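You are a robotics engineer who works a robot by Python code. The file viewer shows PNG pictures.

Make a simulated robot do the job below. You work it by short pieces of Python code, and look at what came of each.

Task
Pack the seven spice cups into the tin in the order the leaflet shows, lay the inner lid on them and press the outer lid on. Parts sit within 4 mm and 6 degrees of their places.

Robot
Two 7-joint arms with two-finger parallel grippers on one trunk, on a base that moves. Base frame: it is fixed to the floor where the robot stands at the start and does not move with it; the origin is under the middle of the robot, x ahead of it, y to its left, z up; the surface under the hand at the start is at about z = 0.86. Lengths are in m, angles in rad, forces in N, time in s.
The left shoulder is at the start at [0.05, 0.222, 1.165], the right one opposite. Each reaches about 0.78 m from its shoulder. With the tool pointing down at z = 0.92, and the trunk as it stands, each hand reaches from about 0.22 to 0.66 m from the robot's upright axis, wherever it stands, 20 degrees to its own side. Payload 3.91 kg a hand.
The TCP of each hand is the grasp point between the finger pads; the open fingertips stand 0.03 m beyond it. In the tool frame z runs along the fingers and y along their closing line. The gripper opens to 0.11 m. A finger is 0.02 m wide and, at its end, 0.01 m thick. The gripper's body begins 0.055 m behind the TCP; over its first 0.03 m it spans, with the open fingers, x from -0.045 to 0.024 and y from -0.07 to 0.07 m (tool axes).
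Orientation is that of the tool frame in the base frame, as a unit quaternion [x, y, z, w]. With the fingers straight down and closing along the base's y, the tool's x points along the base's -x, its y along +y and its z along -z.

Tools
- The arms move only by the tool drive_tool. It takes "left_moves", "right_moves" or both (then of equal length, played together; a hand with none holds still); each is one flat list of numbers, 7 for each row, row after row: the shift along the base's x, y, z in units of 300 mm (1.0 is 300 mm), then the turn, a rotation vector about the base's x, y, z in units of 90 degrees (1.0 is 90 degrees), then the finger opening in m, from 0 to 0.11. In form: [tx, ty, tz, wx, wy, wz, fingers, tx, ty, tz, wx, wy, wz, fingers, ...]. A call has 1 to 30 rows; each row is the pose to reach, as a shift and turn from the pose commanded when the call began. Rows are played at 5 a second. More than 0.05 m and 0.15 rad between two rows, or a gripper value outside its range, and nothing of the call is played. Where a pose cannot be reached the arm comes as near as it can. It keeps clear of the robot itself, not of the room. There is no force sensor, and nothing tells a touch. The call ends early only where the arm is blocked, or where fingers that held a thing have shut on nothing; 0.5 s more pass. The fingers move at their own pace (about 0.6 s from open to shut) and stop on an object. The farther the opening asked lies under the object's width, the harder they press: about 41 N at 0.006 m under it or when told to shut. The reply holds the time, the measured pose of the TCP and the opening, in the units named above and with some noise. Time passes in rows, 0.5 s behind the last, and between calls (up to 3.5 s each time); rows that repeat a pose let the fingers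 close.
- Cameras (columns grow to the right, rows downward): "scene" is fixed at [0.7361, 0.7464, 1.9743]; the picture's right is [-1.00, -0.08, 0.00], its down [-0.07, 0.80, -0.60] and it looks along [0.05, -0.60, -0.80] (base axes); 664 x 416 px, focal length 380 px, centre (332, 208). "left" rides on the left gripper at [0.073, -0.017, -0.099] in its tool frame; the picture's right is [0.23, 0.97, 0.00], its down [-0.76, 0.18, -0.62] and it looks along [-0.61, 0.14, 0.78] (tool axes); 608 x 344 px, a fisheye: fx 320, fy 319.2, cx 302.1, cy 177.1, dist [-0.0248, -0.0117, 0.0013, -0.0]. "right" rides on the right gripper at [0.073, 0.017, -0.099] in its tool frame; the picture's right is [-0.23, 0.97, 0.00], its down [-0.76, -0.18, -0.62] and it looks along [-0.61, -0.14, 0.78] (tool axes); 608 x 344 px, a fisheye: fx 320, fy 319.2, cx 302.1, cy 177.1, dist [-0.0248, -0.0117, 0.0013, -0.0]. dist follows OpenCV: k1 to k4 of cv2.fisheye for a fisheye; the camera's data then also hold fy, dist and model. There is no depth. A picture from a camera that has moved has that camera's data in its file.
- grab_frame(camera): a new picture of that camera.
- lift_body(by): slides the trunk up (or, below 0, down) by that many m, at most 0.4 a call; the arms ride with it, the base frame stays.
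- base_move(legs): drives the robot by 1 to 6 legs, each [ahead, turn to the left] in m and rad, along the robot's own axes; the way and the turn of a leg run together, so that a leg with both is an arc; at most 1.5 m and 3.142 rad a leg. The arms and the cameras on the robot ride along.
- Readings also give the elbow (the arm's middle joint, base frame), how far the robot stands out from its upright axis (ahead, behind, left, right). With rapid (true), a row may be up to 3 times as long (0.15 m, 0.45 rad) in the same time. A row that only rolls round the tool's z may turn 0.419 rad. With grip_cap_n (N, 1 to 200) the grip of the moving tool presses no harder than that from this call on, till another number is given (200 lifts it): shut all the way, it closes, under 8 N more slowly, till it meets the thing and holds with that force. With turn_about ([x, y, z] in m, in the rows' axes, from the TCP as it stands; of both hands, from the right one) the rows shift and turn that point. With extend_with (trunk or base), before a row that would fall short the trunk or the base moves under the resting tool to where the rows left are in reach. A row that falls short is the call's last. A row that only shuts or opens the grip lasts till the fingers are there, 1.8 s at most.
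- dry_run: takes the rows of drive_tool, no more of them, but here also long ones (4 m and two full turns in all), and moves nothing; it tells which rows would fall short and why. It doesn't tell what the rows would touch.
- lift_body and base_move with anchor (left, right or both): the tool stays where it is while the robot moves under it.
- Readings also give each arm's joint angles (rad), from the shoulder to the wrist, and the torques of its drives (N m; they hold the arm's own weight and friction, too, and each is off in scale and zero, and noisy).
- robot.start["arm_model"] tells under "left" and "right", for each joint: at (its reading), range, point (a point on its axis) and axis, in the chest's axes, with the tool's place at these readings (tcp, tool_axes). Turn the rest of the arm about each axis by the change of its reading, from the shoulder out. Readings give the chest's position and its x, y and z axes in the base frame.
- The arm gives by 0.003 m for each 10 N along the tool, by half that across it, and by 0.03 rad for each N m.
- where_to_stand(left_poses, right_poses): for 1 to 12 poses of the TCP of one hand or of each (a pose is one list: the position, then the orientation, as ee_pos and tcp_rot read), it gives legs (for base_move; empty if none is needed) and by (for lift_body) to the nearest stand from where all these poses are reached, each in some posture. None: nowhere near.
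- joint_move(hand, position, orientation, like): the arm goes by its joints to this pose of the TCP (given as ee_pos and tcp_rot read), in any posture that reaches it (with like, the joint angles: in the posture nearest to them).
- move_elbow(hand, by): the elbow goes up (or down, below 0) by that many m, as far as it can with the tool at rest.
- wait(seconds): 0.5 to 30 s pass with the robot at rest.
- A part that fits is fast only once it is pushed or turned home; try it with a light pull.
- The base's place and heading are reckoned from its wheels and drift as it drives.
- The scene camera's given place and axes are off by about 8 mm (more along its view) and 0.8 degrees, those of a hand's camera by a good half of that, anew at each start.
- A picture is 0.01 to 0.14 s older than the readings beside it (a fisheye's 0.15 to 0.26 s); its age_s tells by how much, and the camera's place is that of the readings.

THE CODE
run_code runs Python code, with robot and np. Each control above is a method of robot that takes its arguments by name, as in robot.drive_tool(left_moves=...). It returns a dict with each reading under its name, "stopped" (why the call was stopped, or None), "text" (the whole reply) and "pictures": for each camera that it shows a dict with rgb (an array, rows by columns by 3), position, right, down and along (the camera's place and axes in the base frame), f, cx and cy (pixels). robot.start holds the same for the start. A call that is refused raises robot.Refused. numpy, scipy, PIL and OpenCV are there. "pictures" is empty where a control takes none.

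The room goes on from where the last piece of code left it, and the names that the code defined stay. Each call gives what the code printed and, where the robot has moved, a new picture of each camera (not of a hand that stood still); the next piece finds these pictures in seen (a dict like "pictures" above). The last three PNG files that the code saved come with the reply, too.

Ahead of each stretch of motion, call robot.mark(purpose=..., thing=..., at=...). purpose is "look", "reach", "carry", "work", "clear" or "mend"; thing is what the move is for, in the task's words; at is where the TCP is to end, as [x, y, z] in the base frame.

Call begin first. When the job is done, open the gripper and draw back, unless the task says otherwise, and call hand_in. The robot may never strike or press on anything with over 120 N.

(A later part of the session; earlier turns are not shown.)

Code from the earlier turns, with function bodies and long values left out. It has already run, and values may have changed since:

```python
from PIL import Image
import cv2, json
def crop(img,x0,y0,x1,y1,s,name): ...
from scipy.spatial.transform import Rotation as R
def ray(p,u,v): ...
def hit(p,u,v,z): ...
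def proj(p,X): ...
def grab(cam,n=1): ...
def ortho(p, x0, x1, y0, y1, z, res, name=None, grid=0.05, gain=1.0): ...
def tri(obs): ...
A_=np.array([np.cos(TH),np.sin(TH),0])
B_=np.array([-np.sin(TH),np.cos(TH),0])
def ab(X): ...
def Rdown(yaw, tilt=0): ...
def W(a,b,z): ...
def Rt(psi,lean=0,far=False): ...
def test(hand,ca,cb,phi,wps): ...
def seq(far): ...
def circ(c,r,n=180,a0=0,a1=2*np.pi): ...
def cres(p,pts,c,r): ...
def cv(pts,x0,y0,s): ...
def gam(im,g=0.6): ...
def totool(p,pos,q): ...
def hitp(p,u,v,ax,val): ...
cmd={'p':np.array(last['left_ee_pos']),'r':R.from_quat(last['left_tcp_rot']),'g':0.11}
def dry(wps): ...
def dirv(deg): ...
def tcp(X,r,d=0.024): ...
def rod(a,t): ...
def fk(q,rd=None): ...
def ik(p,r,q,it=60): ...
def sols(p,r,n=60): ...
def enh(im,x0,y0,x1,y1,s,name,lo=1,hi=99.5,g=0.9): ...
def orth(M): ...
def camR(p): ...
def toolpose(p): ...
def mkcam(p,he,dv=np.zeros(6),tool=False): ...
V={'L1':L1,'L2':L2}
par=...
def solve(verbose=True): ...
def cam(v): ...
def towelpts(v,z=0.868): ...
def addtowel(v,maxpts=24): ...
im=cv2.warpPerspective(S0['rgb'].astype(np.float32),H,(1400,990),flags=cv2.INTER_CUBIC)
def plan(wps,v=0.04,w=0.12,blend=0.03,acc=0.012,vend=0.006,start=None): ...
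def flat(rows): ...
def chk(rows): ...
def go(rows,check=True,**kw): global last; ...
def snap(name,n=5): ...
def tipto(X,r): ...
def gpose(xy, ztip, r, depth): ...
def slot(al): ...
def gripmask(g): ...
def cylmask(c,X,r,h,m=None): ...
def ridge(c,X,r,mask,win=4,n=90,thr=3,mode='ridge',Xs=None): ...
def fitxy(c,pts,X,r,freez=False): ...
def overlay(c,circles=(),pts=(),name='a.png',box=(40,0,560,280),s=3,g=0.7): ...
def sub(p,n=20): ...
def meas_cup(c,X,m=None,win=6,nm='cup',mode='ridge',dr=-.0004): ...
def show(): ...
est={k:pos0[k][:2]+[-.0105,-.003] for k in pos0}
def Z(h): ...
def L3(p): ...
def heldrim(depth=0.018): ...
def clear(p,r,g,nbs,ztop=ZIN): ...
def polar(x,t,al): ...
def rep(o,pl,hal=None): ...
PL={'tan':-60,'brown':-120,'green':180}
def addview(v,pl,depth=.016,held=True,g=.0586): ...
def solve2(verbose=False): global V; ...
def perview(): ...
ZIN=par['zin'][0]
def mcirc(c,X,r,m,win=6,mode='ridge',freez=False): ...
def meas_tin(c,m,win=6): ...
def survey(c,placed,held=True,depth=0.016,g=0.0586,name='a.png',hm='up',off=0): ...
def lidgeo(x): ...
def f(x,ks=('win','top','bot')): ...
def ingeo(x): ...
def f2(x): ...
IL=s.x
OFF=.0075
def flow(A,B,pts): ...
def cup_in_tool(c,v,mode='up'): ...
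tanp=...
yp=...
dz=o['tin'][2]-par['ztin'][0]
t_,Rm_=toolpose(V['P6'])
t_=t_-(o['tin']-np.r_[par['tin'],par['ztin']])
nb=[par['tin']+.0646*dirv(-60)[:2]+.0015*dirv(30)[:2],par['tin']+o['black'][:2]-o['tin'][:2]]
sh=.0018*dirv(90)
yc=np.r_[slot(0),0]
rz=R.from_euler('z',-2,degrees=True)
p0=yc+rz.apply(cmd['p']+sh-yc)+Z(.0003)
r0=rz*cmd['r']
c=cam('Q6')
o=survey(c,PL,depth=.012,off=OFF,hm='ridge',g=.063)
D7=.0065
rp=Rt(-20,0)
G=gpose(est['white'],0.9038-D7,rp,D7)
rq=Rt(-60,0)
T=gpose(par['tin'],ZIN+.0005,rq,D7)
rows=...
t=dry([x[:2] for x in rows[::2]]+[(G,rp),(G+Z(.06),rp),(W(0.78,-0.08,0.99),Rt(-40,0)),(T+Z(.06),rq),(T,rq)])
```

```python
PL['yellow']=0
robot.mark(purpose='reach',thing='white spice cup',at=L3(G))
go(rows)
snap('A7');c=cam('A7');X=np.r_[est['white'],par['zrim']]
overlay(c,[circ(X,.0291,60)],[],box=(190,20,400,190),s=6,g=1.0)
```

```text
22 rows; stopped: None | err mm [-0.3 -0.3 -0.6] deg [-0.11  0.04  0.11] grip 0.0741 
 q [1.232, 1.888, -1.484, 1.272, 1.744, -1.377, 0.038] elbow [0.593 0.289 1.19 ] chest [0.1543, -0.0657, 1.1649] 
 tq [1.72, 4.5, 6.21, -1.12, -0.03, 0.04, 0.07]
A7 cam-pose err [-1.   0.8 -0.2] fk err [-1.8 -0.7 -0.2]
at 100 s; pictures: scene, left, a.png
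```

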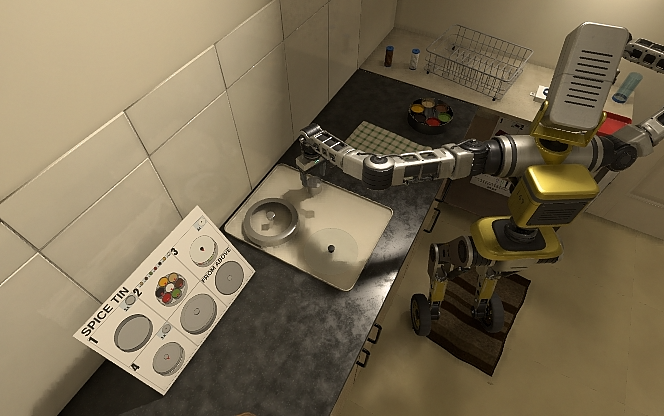

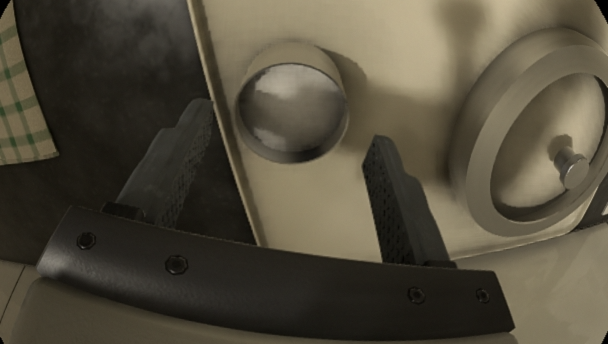

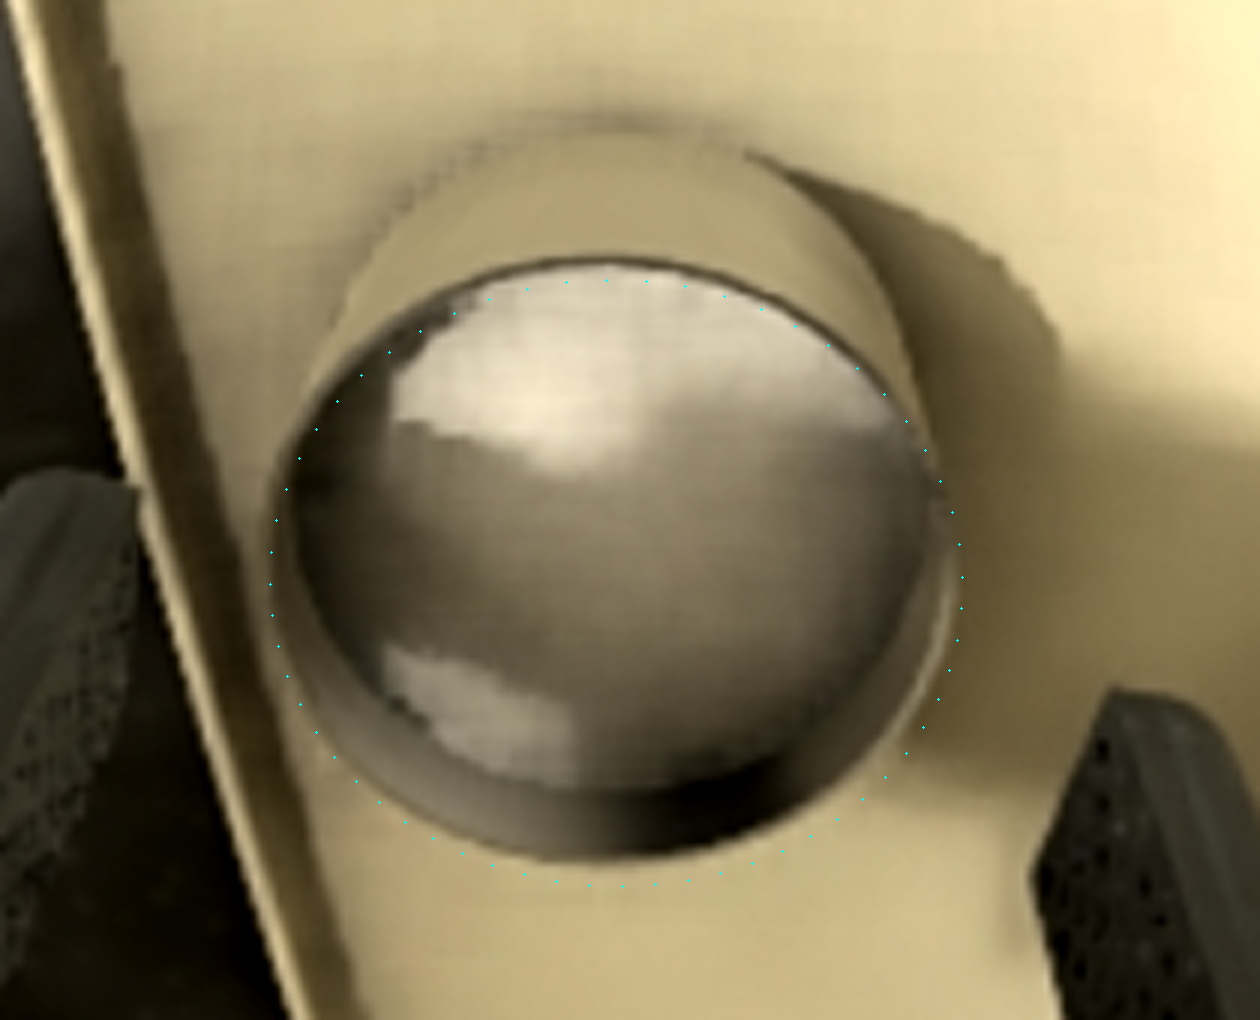

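```python
wp_=cv([(610,258),(510,272),(420,312),(340,378),(283,460),(267,560),(290,670),(370,785),(480,846),(600,865),(720,850),(830,790),(910,700),(945,600),(935,480),(880,385),(800,315),(710,273)],190,20,6)
for fz in(False,True):
    x,_,sd=fitxy(c,wp_,X,.0290,fz);print((x-X)*1000,sd)
print(flow(V['A7'],seen['left'],[(291,63),(290,163),(58,155),(572,170)]))
```

```text
[-1.9378  0.2658  0.    ] 0.4608514812969233
[-1.2634 -0.2573 -2.1456] 0.480414939999277
[[-0.02 -0.01]
 [-0.05 -0.01]
 [-0.01 -0.  ]
 [-0.    0.  ]]
at 100 s; pictures: none, as the robot has not moved
```

```python
G=gpose(est['white']+[-.0008,-.0004],0.9036-D7,rp,D7)
go(plan([(G,rp,0.068)],vend=.003,acc=.008)+[(G,rp,0.05)])
snap('G7');c=cam('G7');X=heldrim(D7)
overlay(c,[circ(X,.0291,60)],[],box=(190,40,400,210),s=6,g=1.0)
```

```text
4 rows; stopped: None | err mm [-0.2  0.7 -0.9] deg [0.   0.   0.11] grip 0.0575 
 q [1.222, 1.869, -1.55, 1.264, 1.768, -1.306, 0.037] elbow [0.597 0.284 1.188] chest [0.1543, -0.0658, 1.1649] 
 tq [1.91, 5.31, 6.25, -1.08, -0.07, 0.0, 0.07]
G7 cam-pose err [-1.4  1.7 -0.8] fk err [-1.7 -1.3 -0.3]
at 102 s; pictures: scene, left, a.png
```

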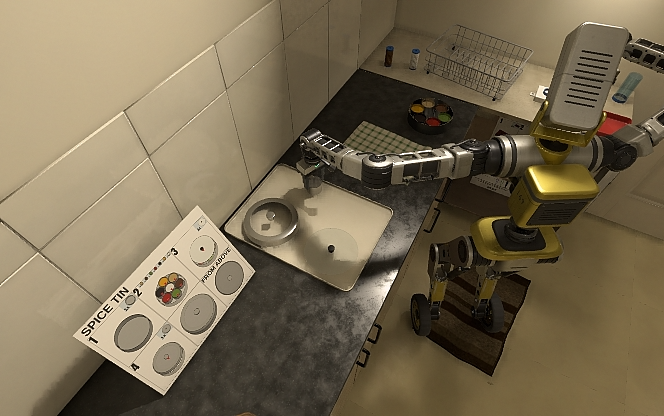

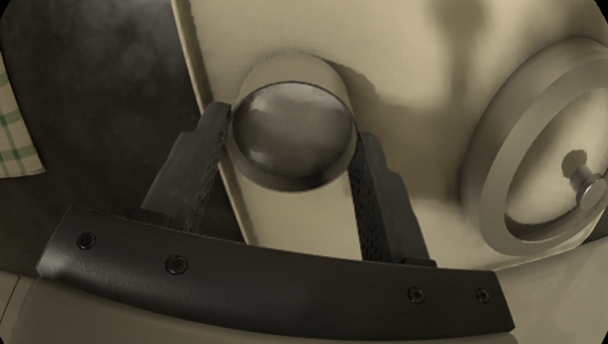

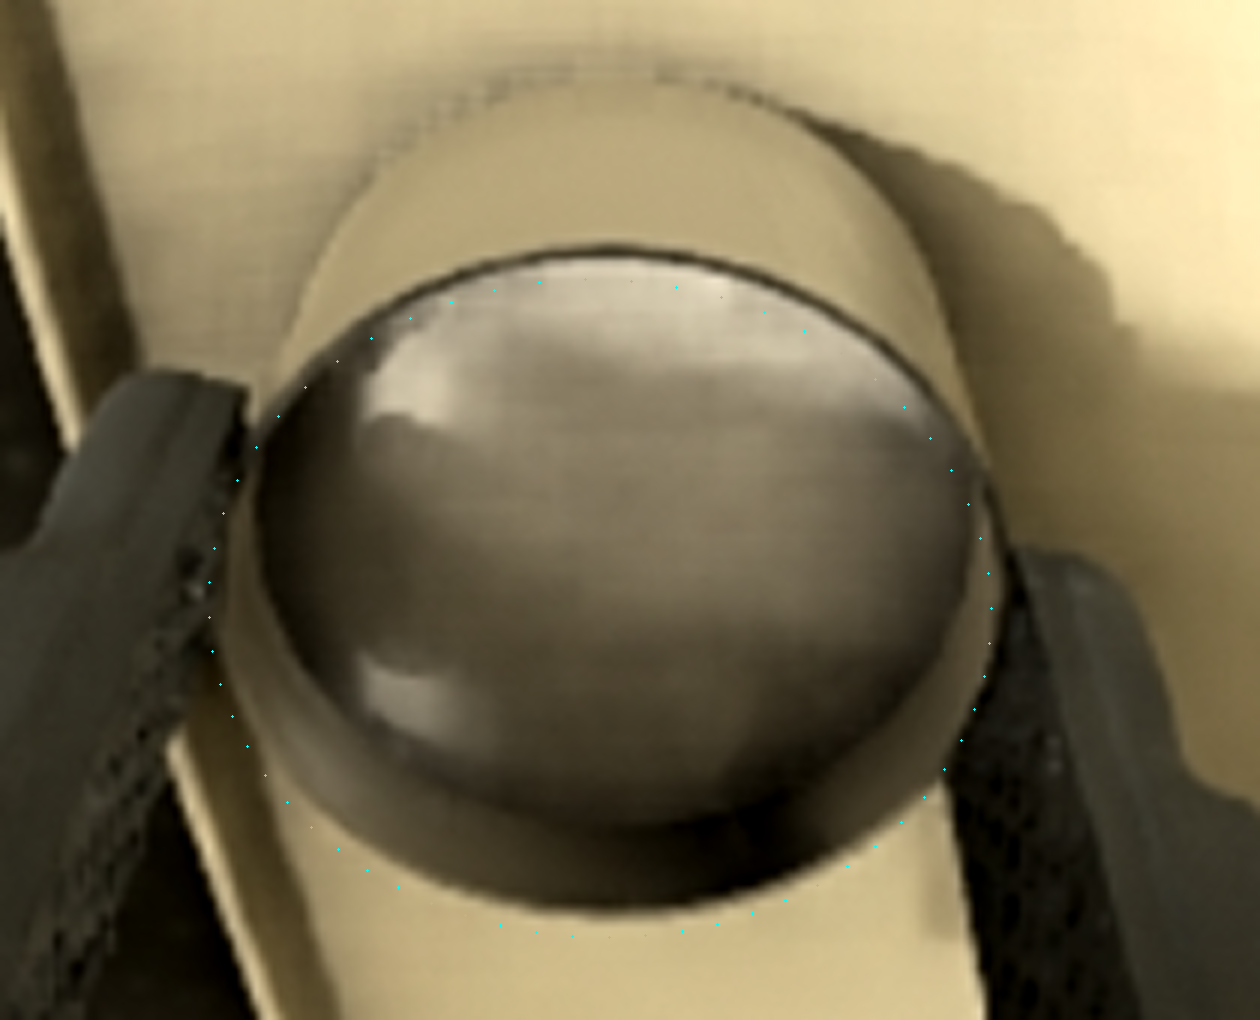

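```python
wp_=cv([(610,250),(500,264),(400,305),(310,378),(245,470),(222,580),(240,700),(320,815),(450,888),(610,916),(740,895),(860,837),(955,735),(1000,600),(985,490),(930,395),(840,315),(730,266)],190,40,6)
x,_,sd=fitxy(c,wp_,X,.0290,True);t_,Rm_=toolpose(V['G7']);inT=Rm_.T@(x-t_);print(inT*1000,sd,x[2])
assert inT[2]<0.0255
hole=par['tin']-.002*dirv(90)[:2]
T=np.r_[hole,0]-rq.apply(inT)*[1,1,0]+Z(ZIN+.0305)
carry=plan([(G+Z(.055),rp,0.05),(W(0.78,-0.08,G[2]+0.072),Rt(-40,0),0.05),(T+Z(.07)+.08*dirv(70),rq,0.05),(T+Z(.06),rq,0.05)],blend=0.025,vend=.001,acc=.01)
t=chk(carry+[(T,rq,.05)]);print(t);assert 'every' in t
robot.mark(purpose='carry',thing='white spice cup',at=L3(T))
go(carry)
snap('C7');c=cam('C7');o=survey(c,PL,depth=D7,hm='ridge');rep(o,PL,0)
```

```text
[-0.3253  0.1245 23.7418] 0.4837728284640301 0.9025481411748124
every row is in reach
22 rows; stopped: None | err mm [-0.5  0.5 -0.9] deg [-0.31 -0.18 -0.04] grip 0.0573 
 q [1.477, 0.393, -1.307, 1.026, 1.372, -1.717, 0.574] elbow [ 0.615 -0.109  1.139] chest [0.1553, -0.0642, 1.1641] 
 tq [15.54, 1.0, 5.82, 1.31, -0.08, 0.01, 0.02]
C7 cam-pose err [-0.6 -0.1  0.6] fk err [-0.3  0.5 -0.8]
held d [-0.1 -2.1 -3.1] 19 0.47 z 0.9656
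tin d [-0.5 -1.9  0.9] 108 0.12
{'tan': array([66.5,  6.8]), 'brown': array([63.5, -0.3]), 'green': array([62.4, -0.5]), 'red': array([60.2, -0.2]), 'black': array([60.1,  0. ]), 'yellow': array([62.5, -0. ])} held [ 0.2 -1.8]
at 107 s; pictures: scene, left, a.png
```

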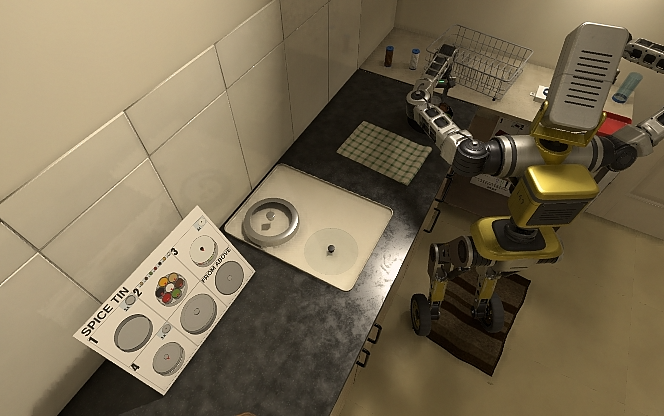

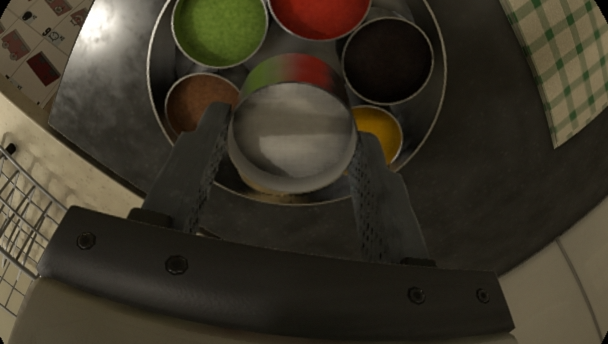

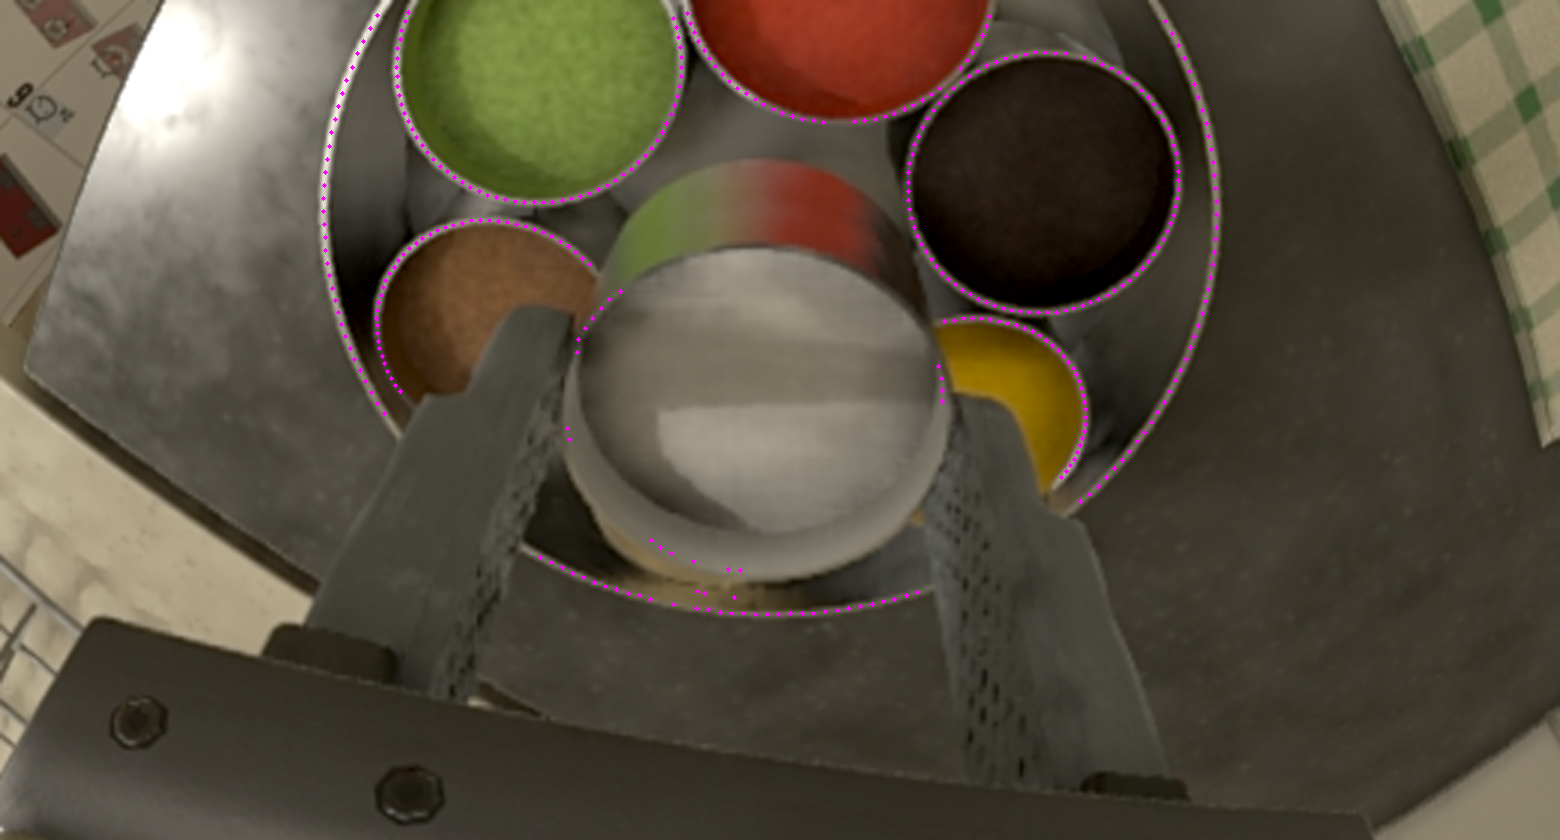

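```python
t_,Rm_=toolpose(V['C7']);hx=t_+Rm_@inT;print(polar(hx,o['tin'],0))
d=(o['tin'][:2]-.002*dirv(90)[:2])-hx[:2];print(d)
T=np.r_[cmd['p'][:2]+d,ZIN+.03+.0012]
go(plan([(T+Z(.045),rq,0.05),(T,rq,0.05)],v=0.016,blend=0.004,vend=0.002,acc=0.006))
snap('P7');c=cam('P7');o=survey(c,PL,depth=D7,hm='ridge');t_,Rm_=toolpose(V['P7']);o['held']=t_+Rm_@inT;rep(o,PL,0)
print('tips above rims',(t_[2]-.03-(ZIN+o['tin'][2]-par['ztin'][0]))*1000)
```

```text
[-0.6 -0.4]
[-0.0001 -0.0017]
6 rows; stopped: None | err mm [1.  0.5 2.1] deg [-0.4  -0.1  -0.29] grip 0.0573 
 q [1.379, 0.384, -1.319, 1.004, 1.321, -1.618, 0.555] elbow [ 0.611 -0.107  1.116] chest [0.1553, -0.0638, 1.1642] 
 tq [13.33, 0.08, 5.13, 0.98, -0.05, 0.07, -0.01]
P7 cam-pose err [-0.4  0.6  2.9] fk err [-0.7  0.3  2.8]
held d [ 0.4 -1.9 -1.3] 21 0.5 z 0.9081
tin d [ 0.  -0.1  0.7] 80 0.16
{'tan': array([63.8,  0.2]), 'brown': array([63.4, -0.5]), 'green': array([62.6, -0.7]), 'red': array([60.4, -0.1]), 'black': array([60.1,  0.3]), 'yellow': array([62.3,  0.2])} held [ 0.  -3.2]
tips above rims 3.34647112661679
at 108 s; pictures: scene, left, a.png
```

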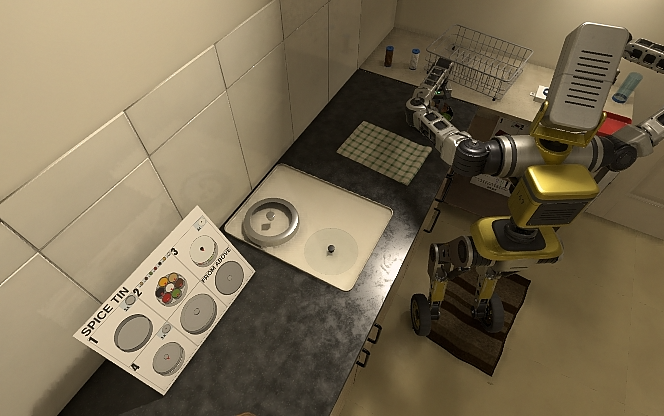

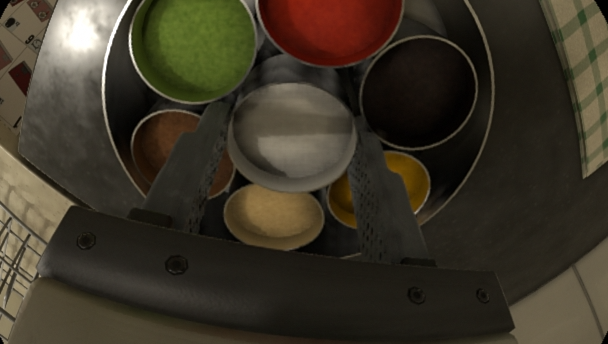

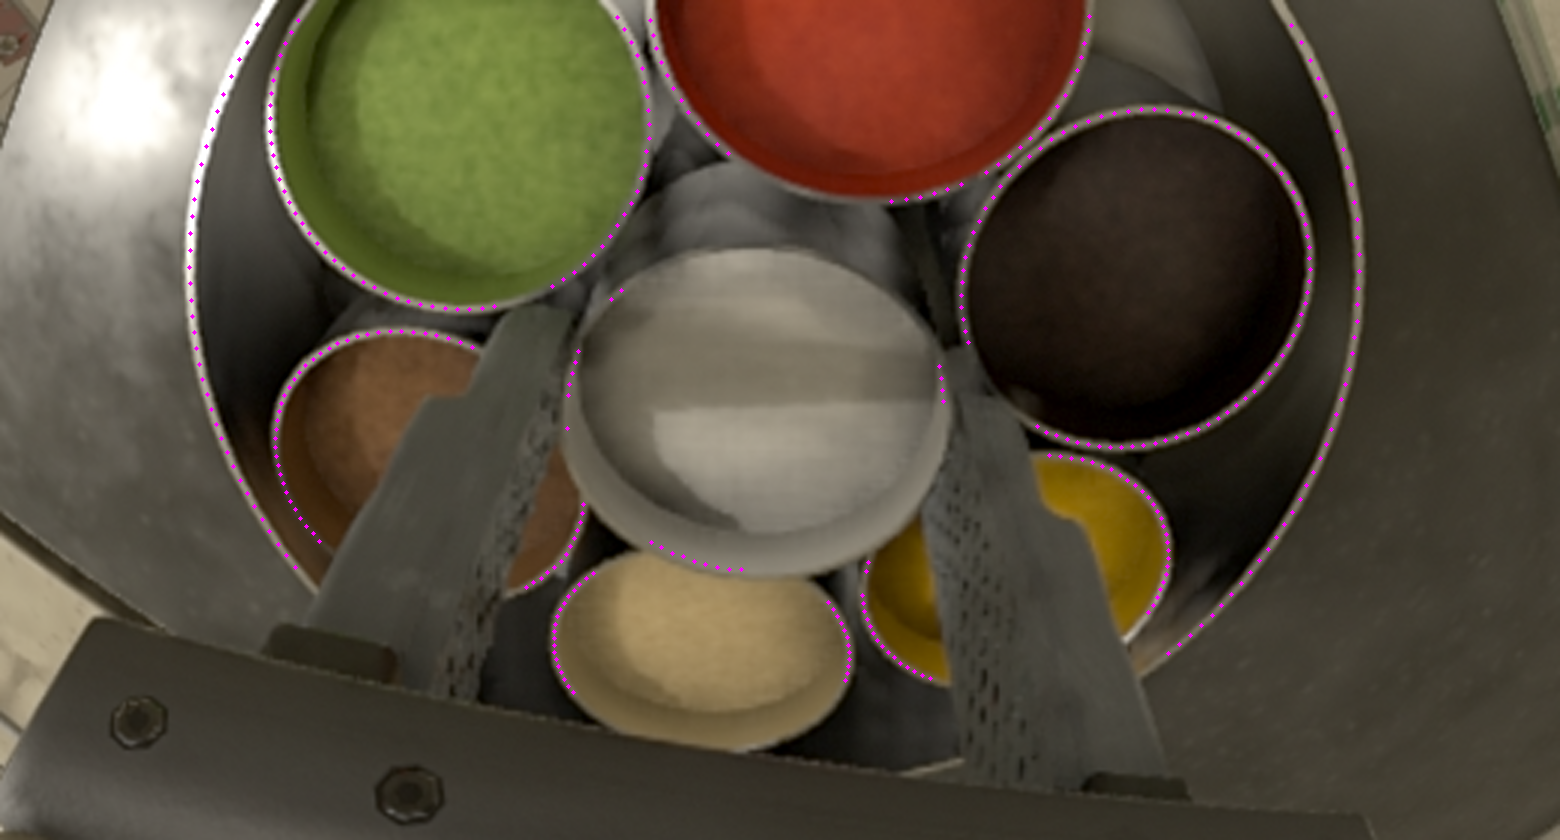

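```python
pc_=cmd['p']+Z(.0036)+.0032*dirv(90)
robot.mark(purpose='carry',thing='white spice cup',at=L3(pc_))
go([(cmd['p']+Z(.0036)+.001*dirv(90),rq,.05),(pc_+.001*dirv(90),rq,.05),(pc_+.0036*dirv(88),rq,.05)])
snap('P7b');c=cam('P7b');o=survey(c,PL,depth=D7,hm='ridge');t_,Rm_=toolpose(V['P7b']);o['held']=t_+Rm_@inT;rep(o,PL,0)
print('tips above rims',(t_[2]-.03-(ZIN+o['tin'][2]-par['ztin'][0]))*1000)
```

```text
3 rows; stopped: None | err mm [ 0.4 -0.6  1. ] deg [ 0.17 -0.15  0.04] grip 0.0573 
 q [1.375, 0.408, -1.316, 1.042, 1.325, -1.632, 0.571] elbow [ 0.616 -0.107  1.114] chest [0.1553, -0.0643, 1.1641] 
 tq [15.32, 0.21, 5.83, 1.32, 0.17, -0.28, -0.03]
P7b cam-pose err [-1.5  0.5 -0.8] fk err [-0.3  0.2 -0.1]
held d [-1.  -1.2 -4.6] 18 0.48 z 0.9085
tin d [-1.5  0.9 -1. ] 83 0.17
{'tan': array([63.7,  0.2]), 'brown': array([63.6, -0.3]), 'green': array([62.5, -0.3]), 'red': array([60.3, -0.2]), 'black': array([62. ,  0.2]), 'yellow': array([62.2,  0. ])} held [1.  2.9]
tips above rims 4.9750906145958895
at 109 s; pictures: scene, left, a.png
```

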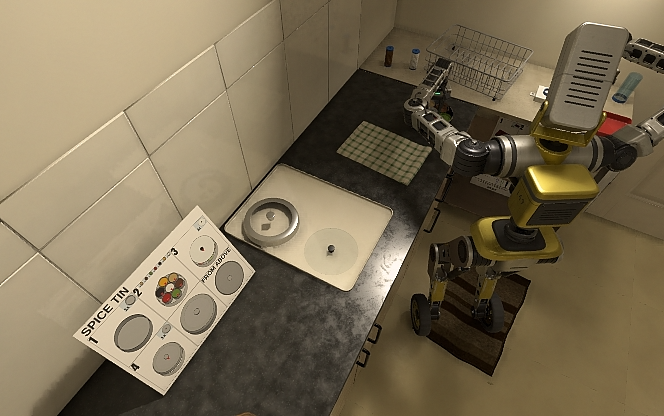

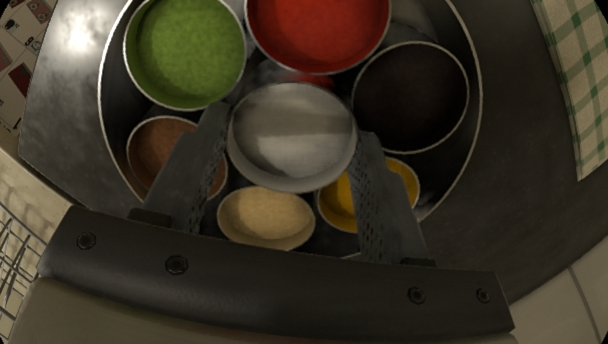

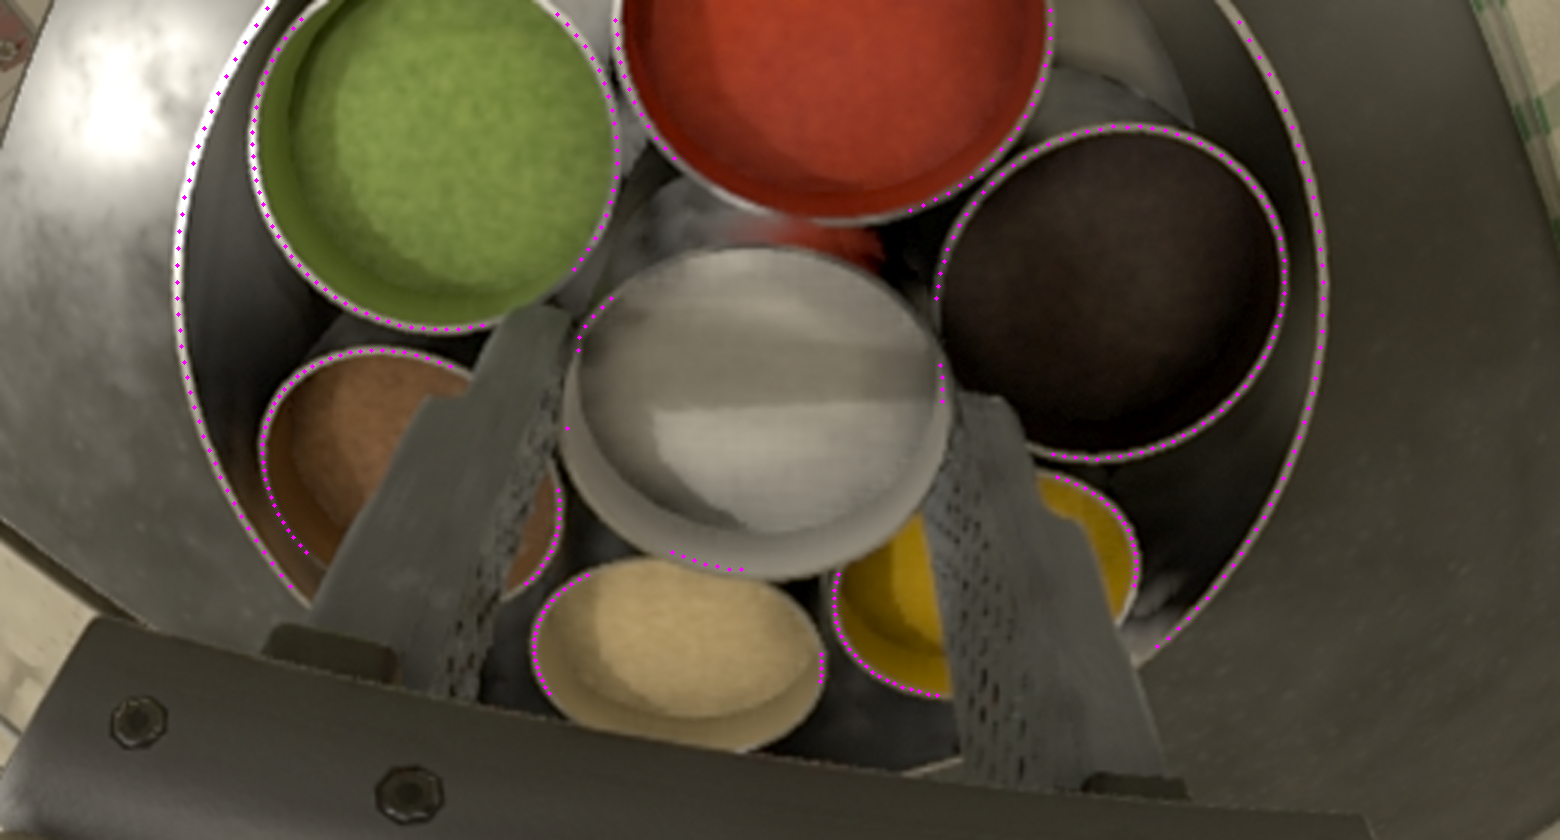

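```python
pc_=cmd['p']-.001*dirv(0)-.0029*dirv(90)
go([(pc_+.004*dirv(120)-Z(.0005),rq,.05)])
go([(pc_-Z(.0014),rq,.05)])
snap('P7c');c=cam('P7c');o=survey(c,PL,depth=D7,hm='ridge');t_,Rm_=toolpose(V['P7c']);o['held']=t_+Rm_@inT;rep(o,PL,0)
print('tips above rims',(t_[2]-.03-(ZIN+o['tin'][2]-par['ztin'][0]))*1000)
```

```text
1 rows; stopped: None | err mm [ 1.4 -1.5 -0.3] deg [ 0.01 -0.16 -0.12] grip 0.0573 
 q [1.374, 0.407, -1.316, 1.051, 1.325, -1.634, 0.579] elbow [ 0.615 -0.104  1.114] chest [0.1553, -0.0643, 1.1641] 
 tq [15.04, 1.0, 6.09, 1.62, 0.0, -0.07, 0.01]
1 rows; stopped: None | err mm [-0.8  0.1  0.3] deg [ 0.09 -0.08 -0.2 ] grip 0.0573 
 q [1.375, 0.394, -1.316, 1.023, 1.323, -1.63, 0.564] elbow [ 0.615 -0.106  1.113] chest [0.1553, -0.0641, 1.1641] 
 tq [15.43, 0.42, 5.87, 1.07, -0.17, 0.16, 0.01]
P7c cam-pose err [-0.2  1.5 -0. ] fk err [-0.7  0.4  0.1]
held d [ 0.1 -0.2 -3.6] 15 0.49 z 0.908
tin d [ 0.6 -0.4  0.3] 83 0.13
{'tan': array([63.8,  0.2]), 'brown': array([63.8, -0.3]), 'green': array([62.5, -0.7]), 'red': array([63.3,  0.5]), 'black': array([62.4,  0.8]), 'yellow': array([62.2,  0.2])} held [-1.7  1.8]
tips above rims 3.1196883177548873
at 110 s; pictures: scene, left, a.png
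```

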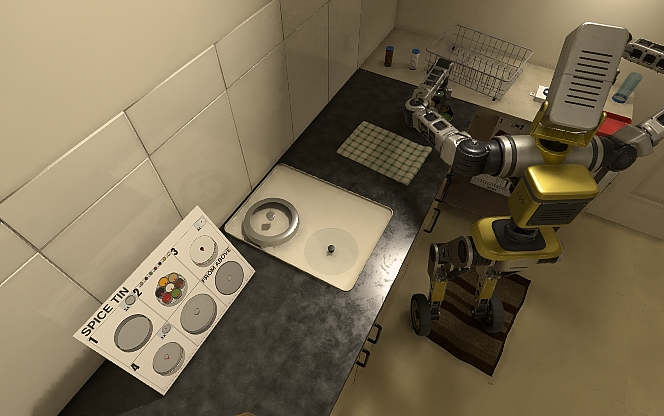

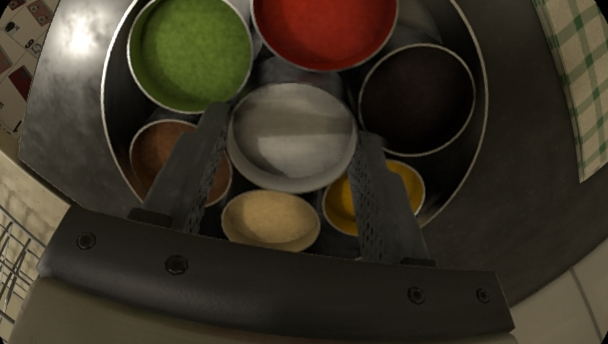

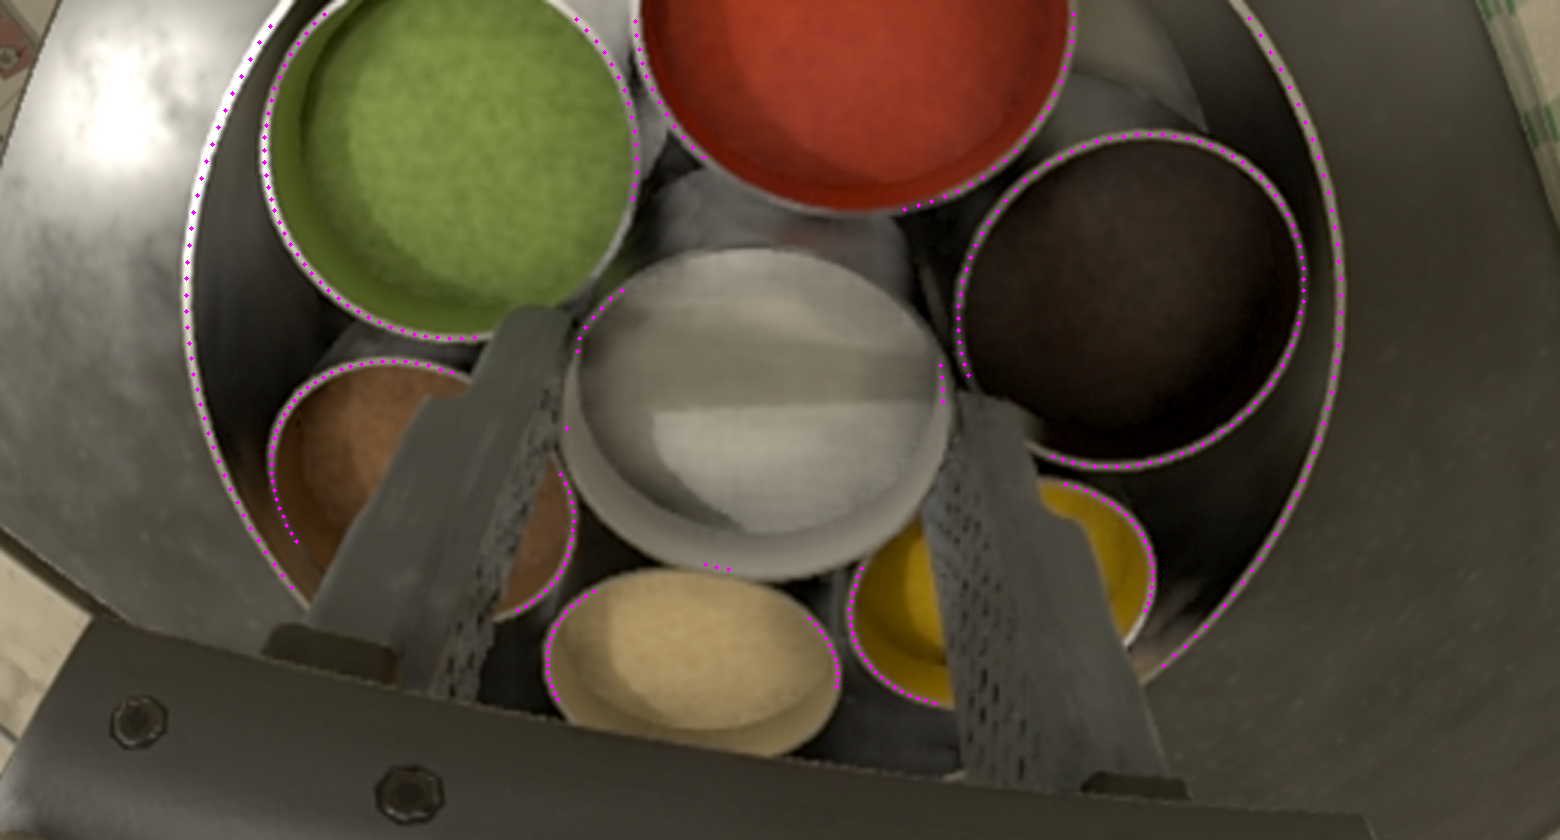

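```python
last=robot.wait(seconds=0.5)
snap('P7d');c=cam('P7d');o=survey(c,PL,depth=D7,hm='ridge');t_,Rm_=toolpose(V['P7d']);o['held']=t_+Rm_@inT;rep(o,PL,0)
print('tips above rims',(t_[2]-.03-(ZIN+o['tin'][2]-par['ztin'][0]))*1000)
```

```text
P7d cam-pose err [-0.1  1.2  0. ] fk err [-0.7  0.3  0.1]
held d [ 0.4 -0.5 -3.7] 17 0.44 z 0.9079
tin d [0.7 0.5 0.3] 82 0.13
{'tan': array([63.8,  0.2]), 'brown': array([63.9, -0.1]), 'green': array([62.5, -0.6]), 'red': array([63.3,  0.6]), 'black': array([62.4,  0.8]), 'yellow': array([62.2,  0.2])} held [-1.2  0.7]
tips above rims 3.121103096290434
at 111 s; pictures: scene, a.png
```

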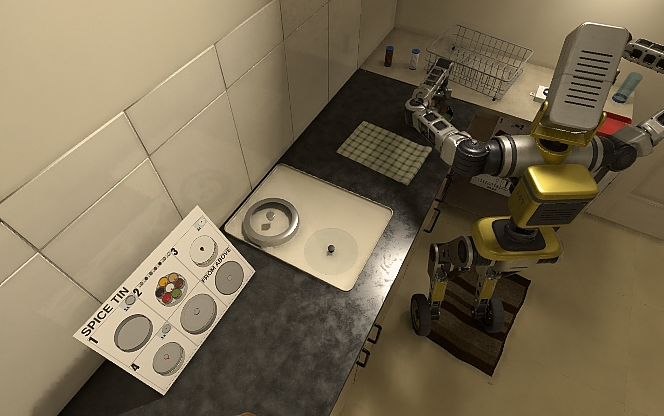

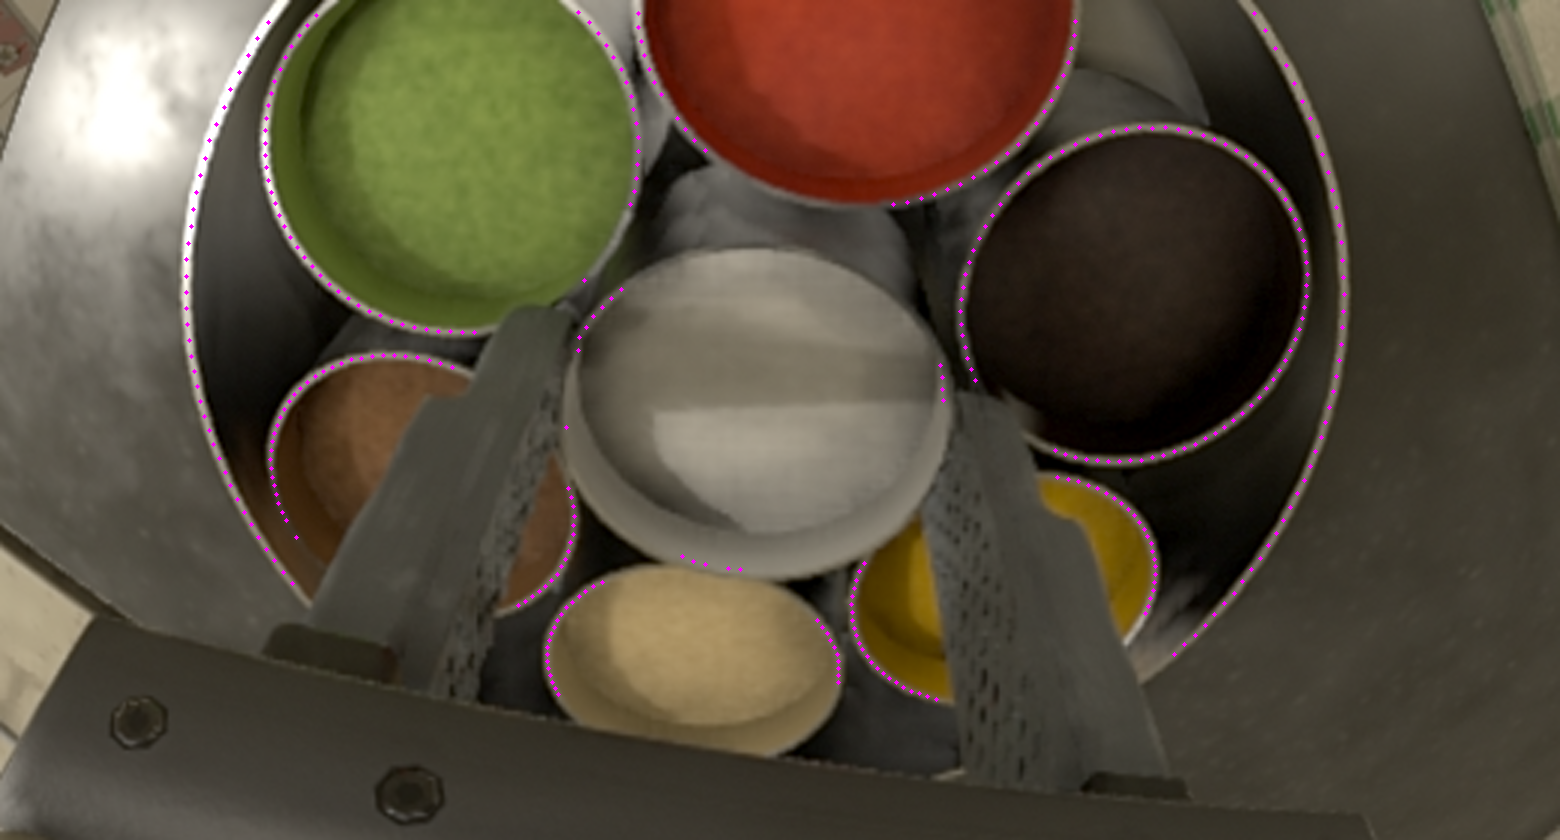

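```python
robot.mark(purpose='clear',thing='white spice cup',at=L3(cmd['p']+Z(.06)+.04*dirv(85)))
go([(cmd['p'],rq,.064)])
go(plan([(cmd['p']+Z(.03),rq,.064),(cmd['p']+Z(.06)+.04*dirv(85),rq,.064)],blend=.012,vend=.002))
PL['white']=None
snap('F7');c=cam('F7');o=survey(c,PL,held=False,g=.064);rep(o,PL)
for psp,psq,lean in[(-20,-50,0),(0,-50,0),(-20,-20,-4),(-20,-20,-8),(60,0,5)]:
    r1=Rt(psp,lean);r2=Rt(psq,lean);Gb=gpose(IL[:2],0.871,r1,.018);Tb=gpose(par['tin'],0.91,r2,.018)
    t=dry([(W(0.76,0.0,0.99),Rt((psp-60)/2,lean)),(Gb+Z(.055)-.04*B_,r1),(Gb+Z(.035),r1),(Gb,r1),(Gb+Z(.04),r1),(W(0.76,0.0,0.99),Rt((psp+psq)/2,lean)),(Tb+Z(.04),r2),(Tb,r2)])
    print(psp,psq,lean,t[:170])
```

```text
1 rows; stopped: None | err mm [-0.5 -0.2  0.3] deg [-0.08 -0.09 -0.12] grip 0.0645 
 q [1.375, 0.394, -1.316, 1.023, 1.323, -1.63, 0.565] elbow [ 0.615 -0.106  1.113] chest [0.1553, -0.0642, 1.1641] 
 tq [14.94, 0.19, 5.68, 1.36, -0.03, -0.02, 0.03]
6 rows; stopped: None | err mm [-0.2  0.6 -0.2] deg [-0.08 -0.09 -0.12] grip 0.0645 
 q [1.447, 0.552, -1.285, 1.271, 1.401, -1.751, 0.656] elbow [ 0.638 -0.071  1.138] chest [0.1553, -0.0642, 1.164] 
 tq [14.49, 0.07, 6.65, 0.84, 0.01, -0.08, -0.01]
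F7 cam-pose err [-0.3  0.7 -1.4] fk err [-0.4  0.5 -0.5]
tin d [ 0.5 -0.2 -1.2] 120 0.16
{'tan': array([62.9,  0. ]), 'brown': array([64.2,  0. ]), 'green': array([62.4, -0.5]), 'red': array([63.2,  0.4]), 'black': array([62.4,  0.5]), 'yellow': array([62.6,  0.1]), 'white': array([-1. ,  0.1])} held 
-20 -50 0 left hand would fall short: row 7, 8 (row 7: joint 1, 2 at its end (1 is at the shoulder); short by 0.077 m and 0.052 rad; another posture of the arm reaches the last pos
0 -50 0 every row is in reach
-20 -20 -4 every row is in reach
-20 -20 -8 every row is in reach
60 0 5 left hand would fall short: row 7, 8 (row 7: joint 1, 2 at its end (1 is at the shoulder); short by 0.079 m and 0.087 rad; another posture of the arm reaches the last pos
at 113 s; pictures: scene, left, a.png
```

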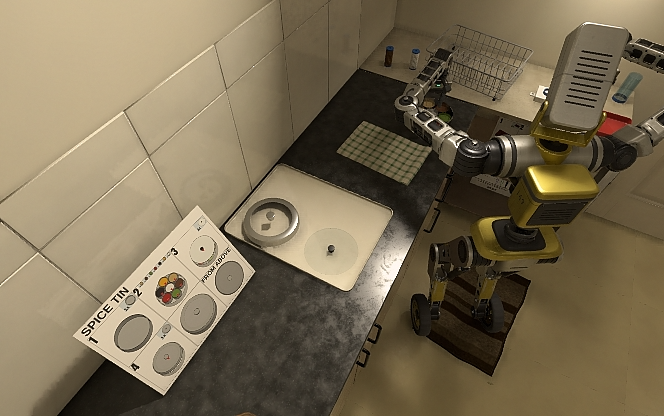

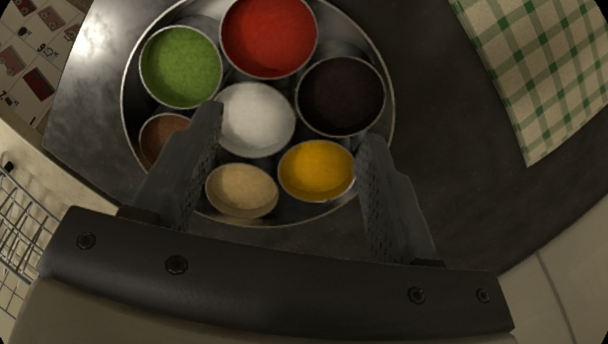

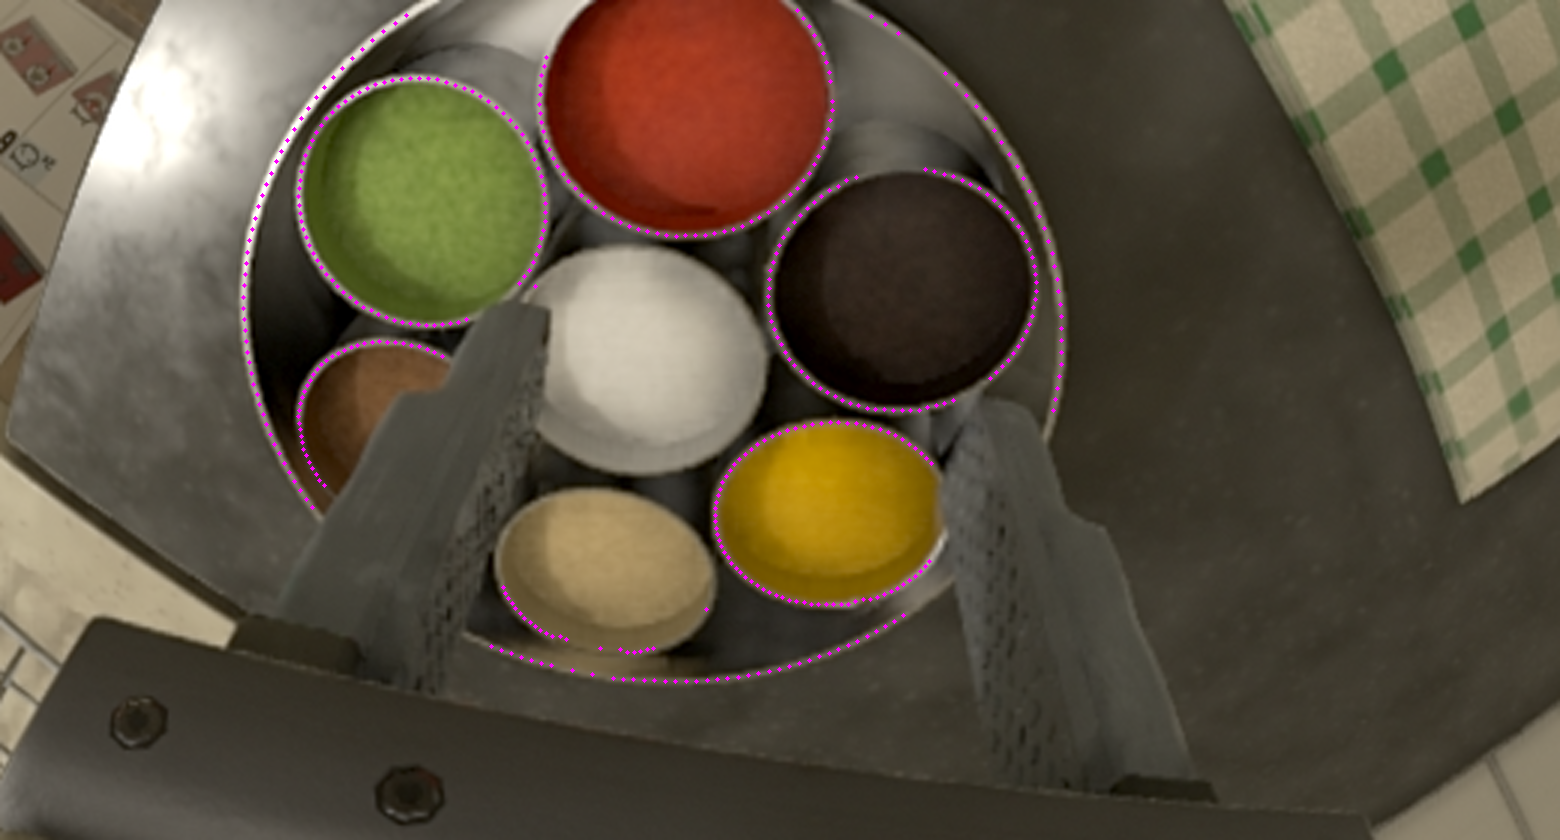

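```python
dz=o['tin'][2]-par['ztin'][0]
for k,al in(('white',None),('tan',-60)):
  for fz in(False,True):
    x,pc,sd=mcirc(c,np.r_[o['tin'][:2]+(0 if al is None else .063*dirv(al)[:2]),ZIN+dz],.0294,gripmask(.064),win=4,mode='down',freez=fz);print(k,polar(x,o['tin'],al or 0),round(x[2]-ZIN-dz,4),len(pc),round(sd,2))
g_=np.arange(.11,-.11,-.0003);Aa,Bb=np.meshgrid(g_,g_,indexing='ij')
uv=proj(c,np.r_[o['tin'][:2],ZIN+dz]+Aa[...,None]*A_+Bb[...,None]*B_).astype(np.float32)
top=np.clip(cv2.remap(c['rgb'].astype(np.float32),uv[...,0],uv[...,1],cv2.INTER_CUBIC)*1.8,0,255).astype(np.uint8)
leaf=cv2.resize(np.clip(im[180:540,520:880],0,255).astype(np.uint8),top.shape[:2])
Image.fromarray(np.concatenate([top,leaf],1)).save('a.png')
```

```text
white [-0.8  0.8] 0.0 68 0.35
white [-1.3  1.5] 0.0015 69 0.32
tan [63.8  0.7] 0.0 66 0.46
tan [61.3  0.5] 0.0031 64 0.16
at 113 s; pictures: a.png
```

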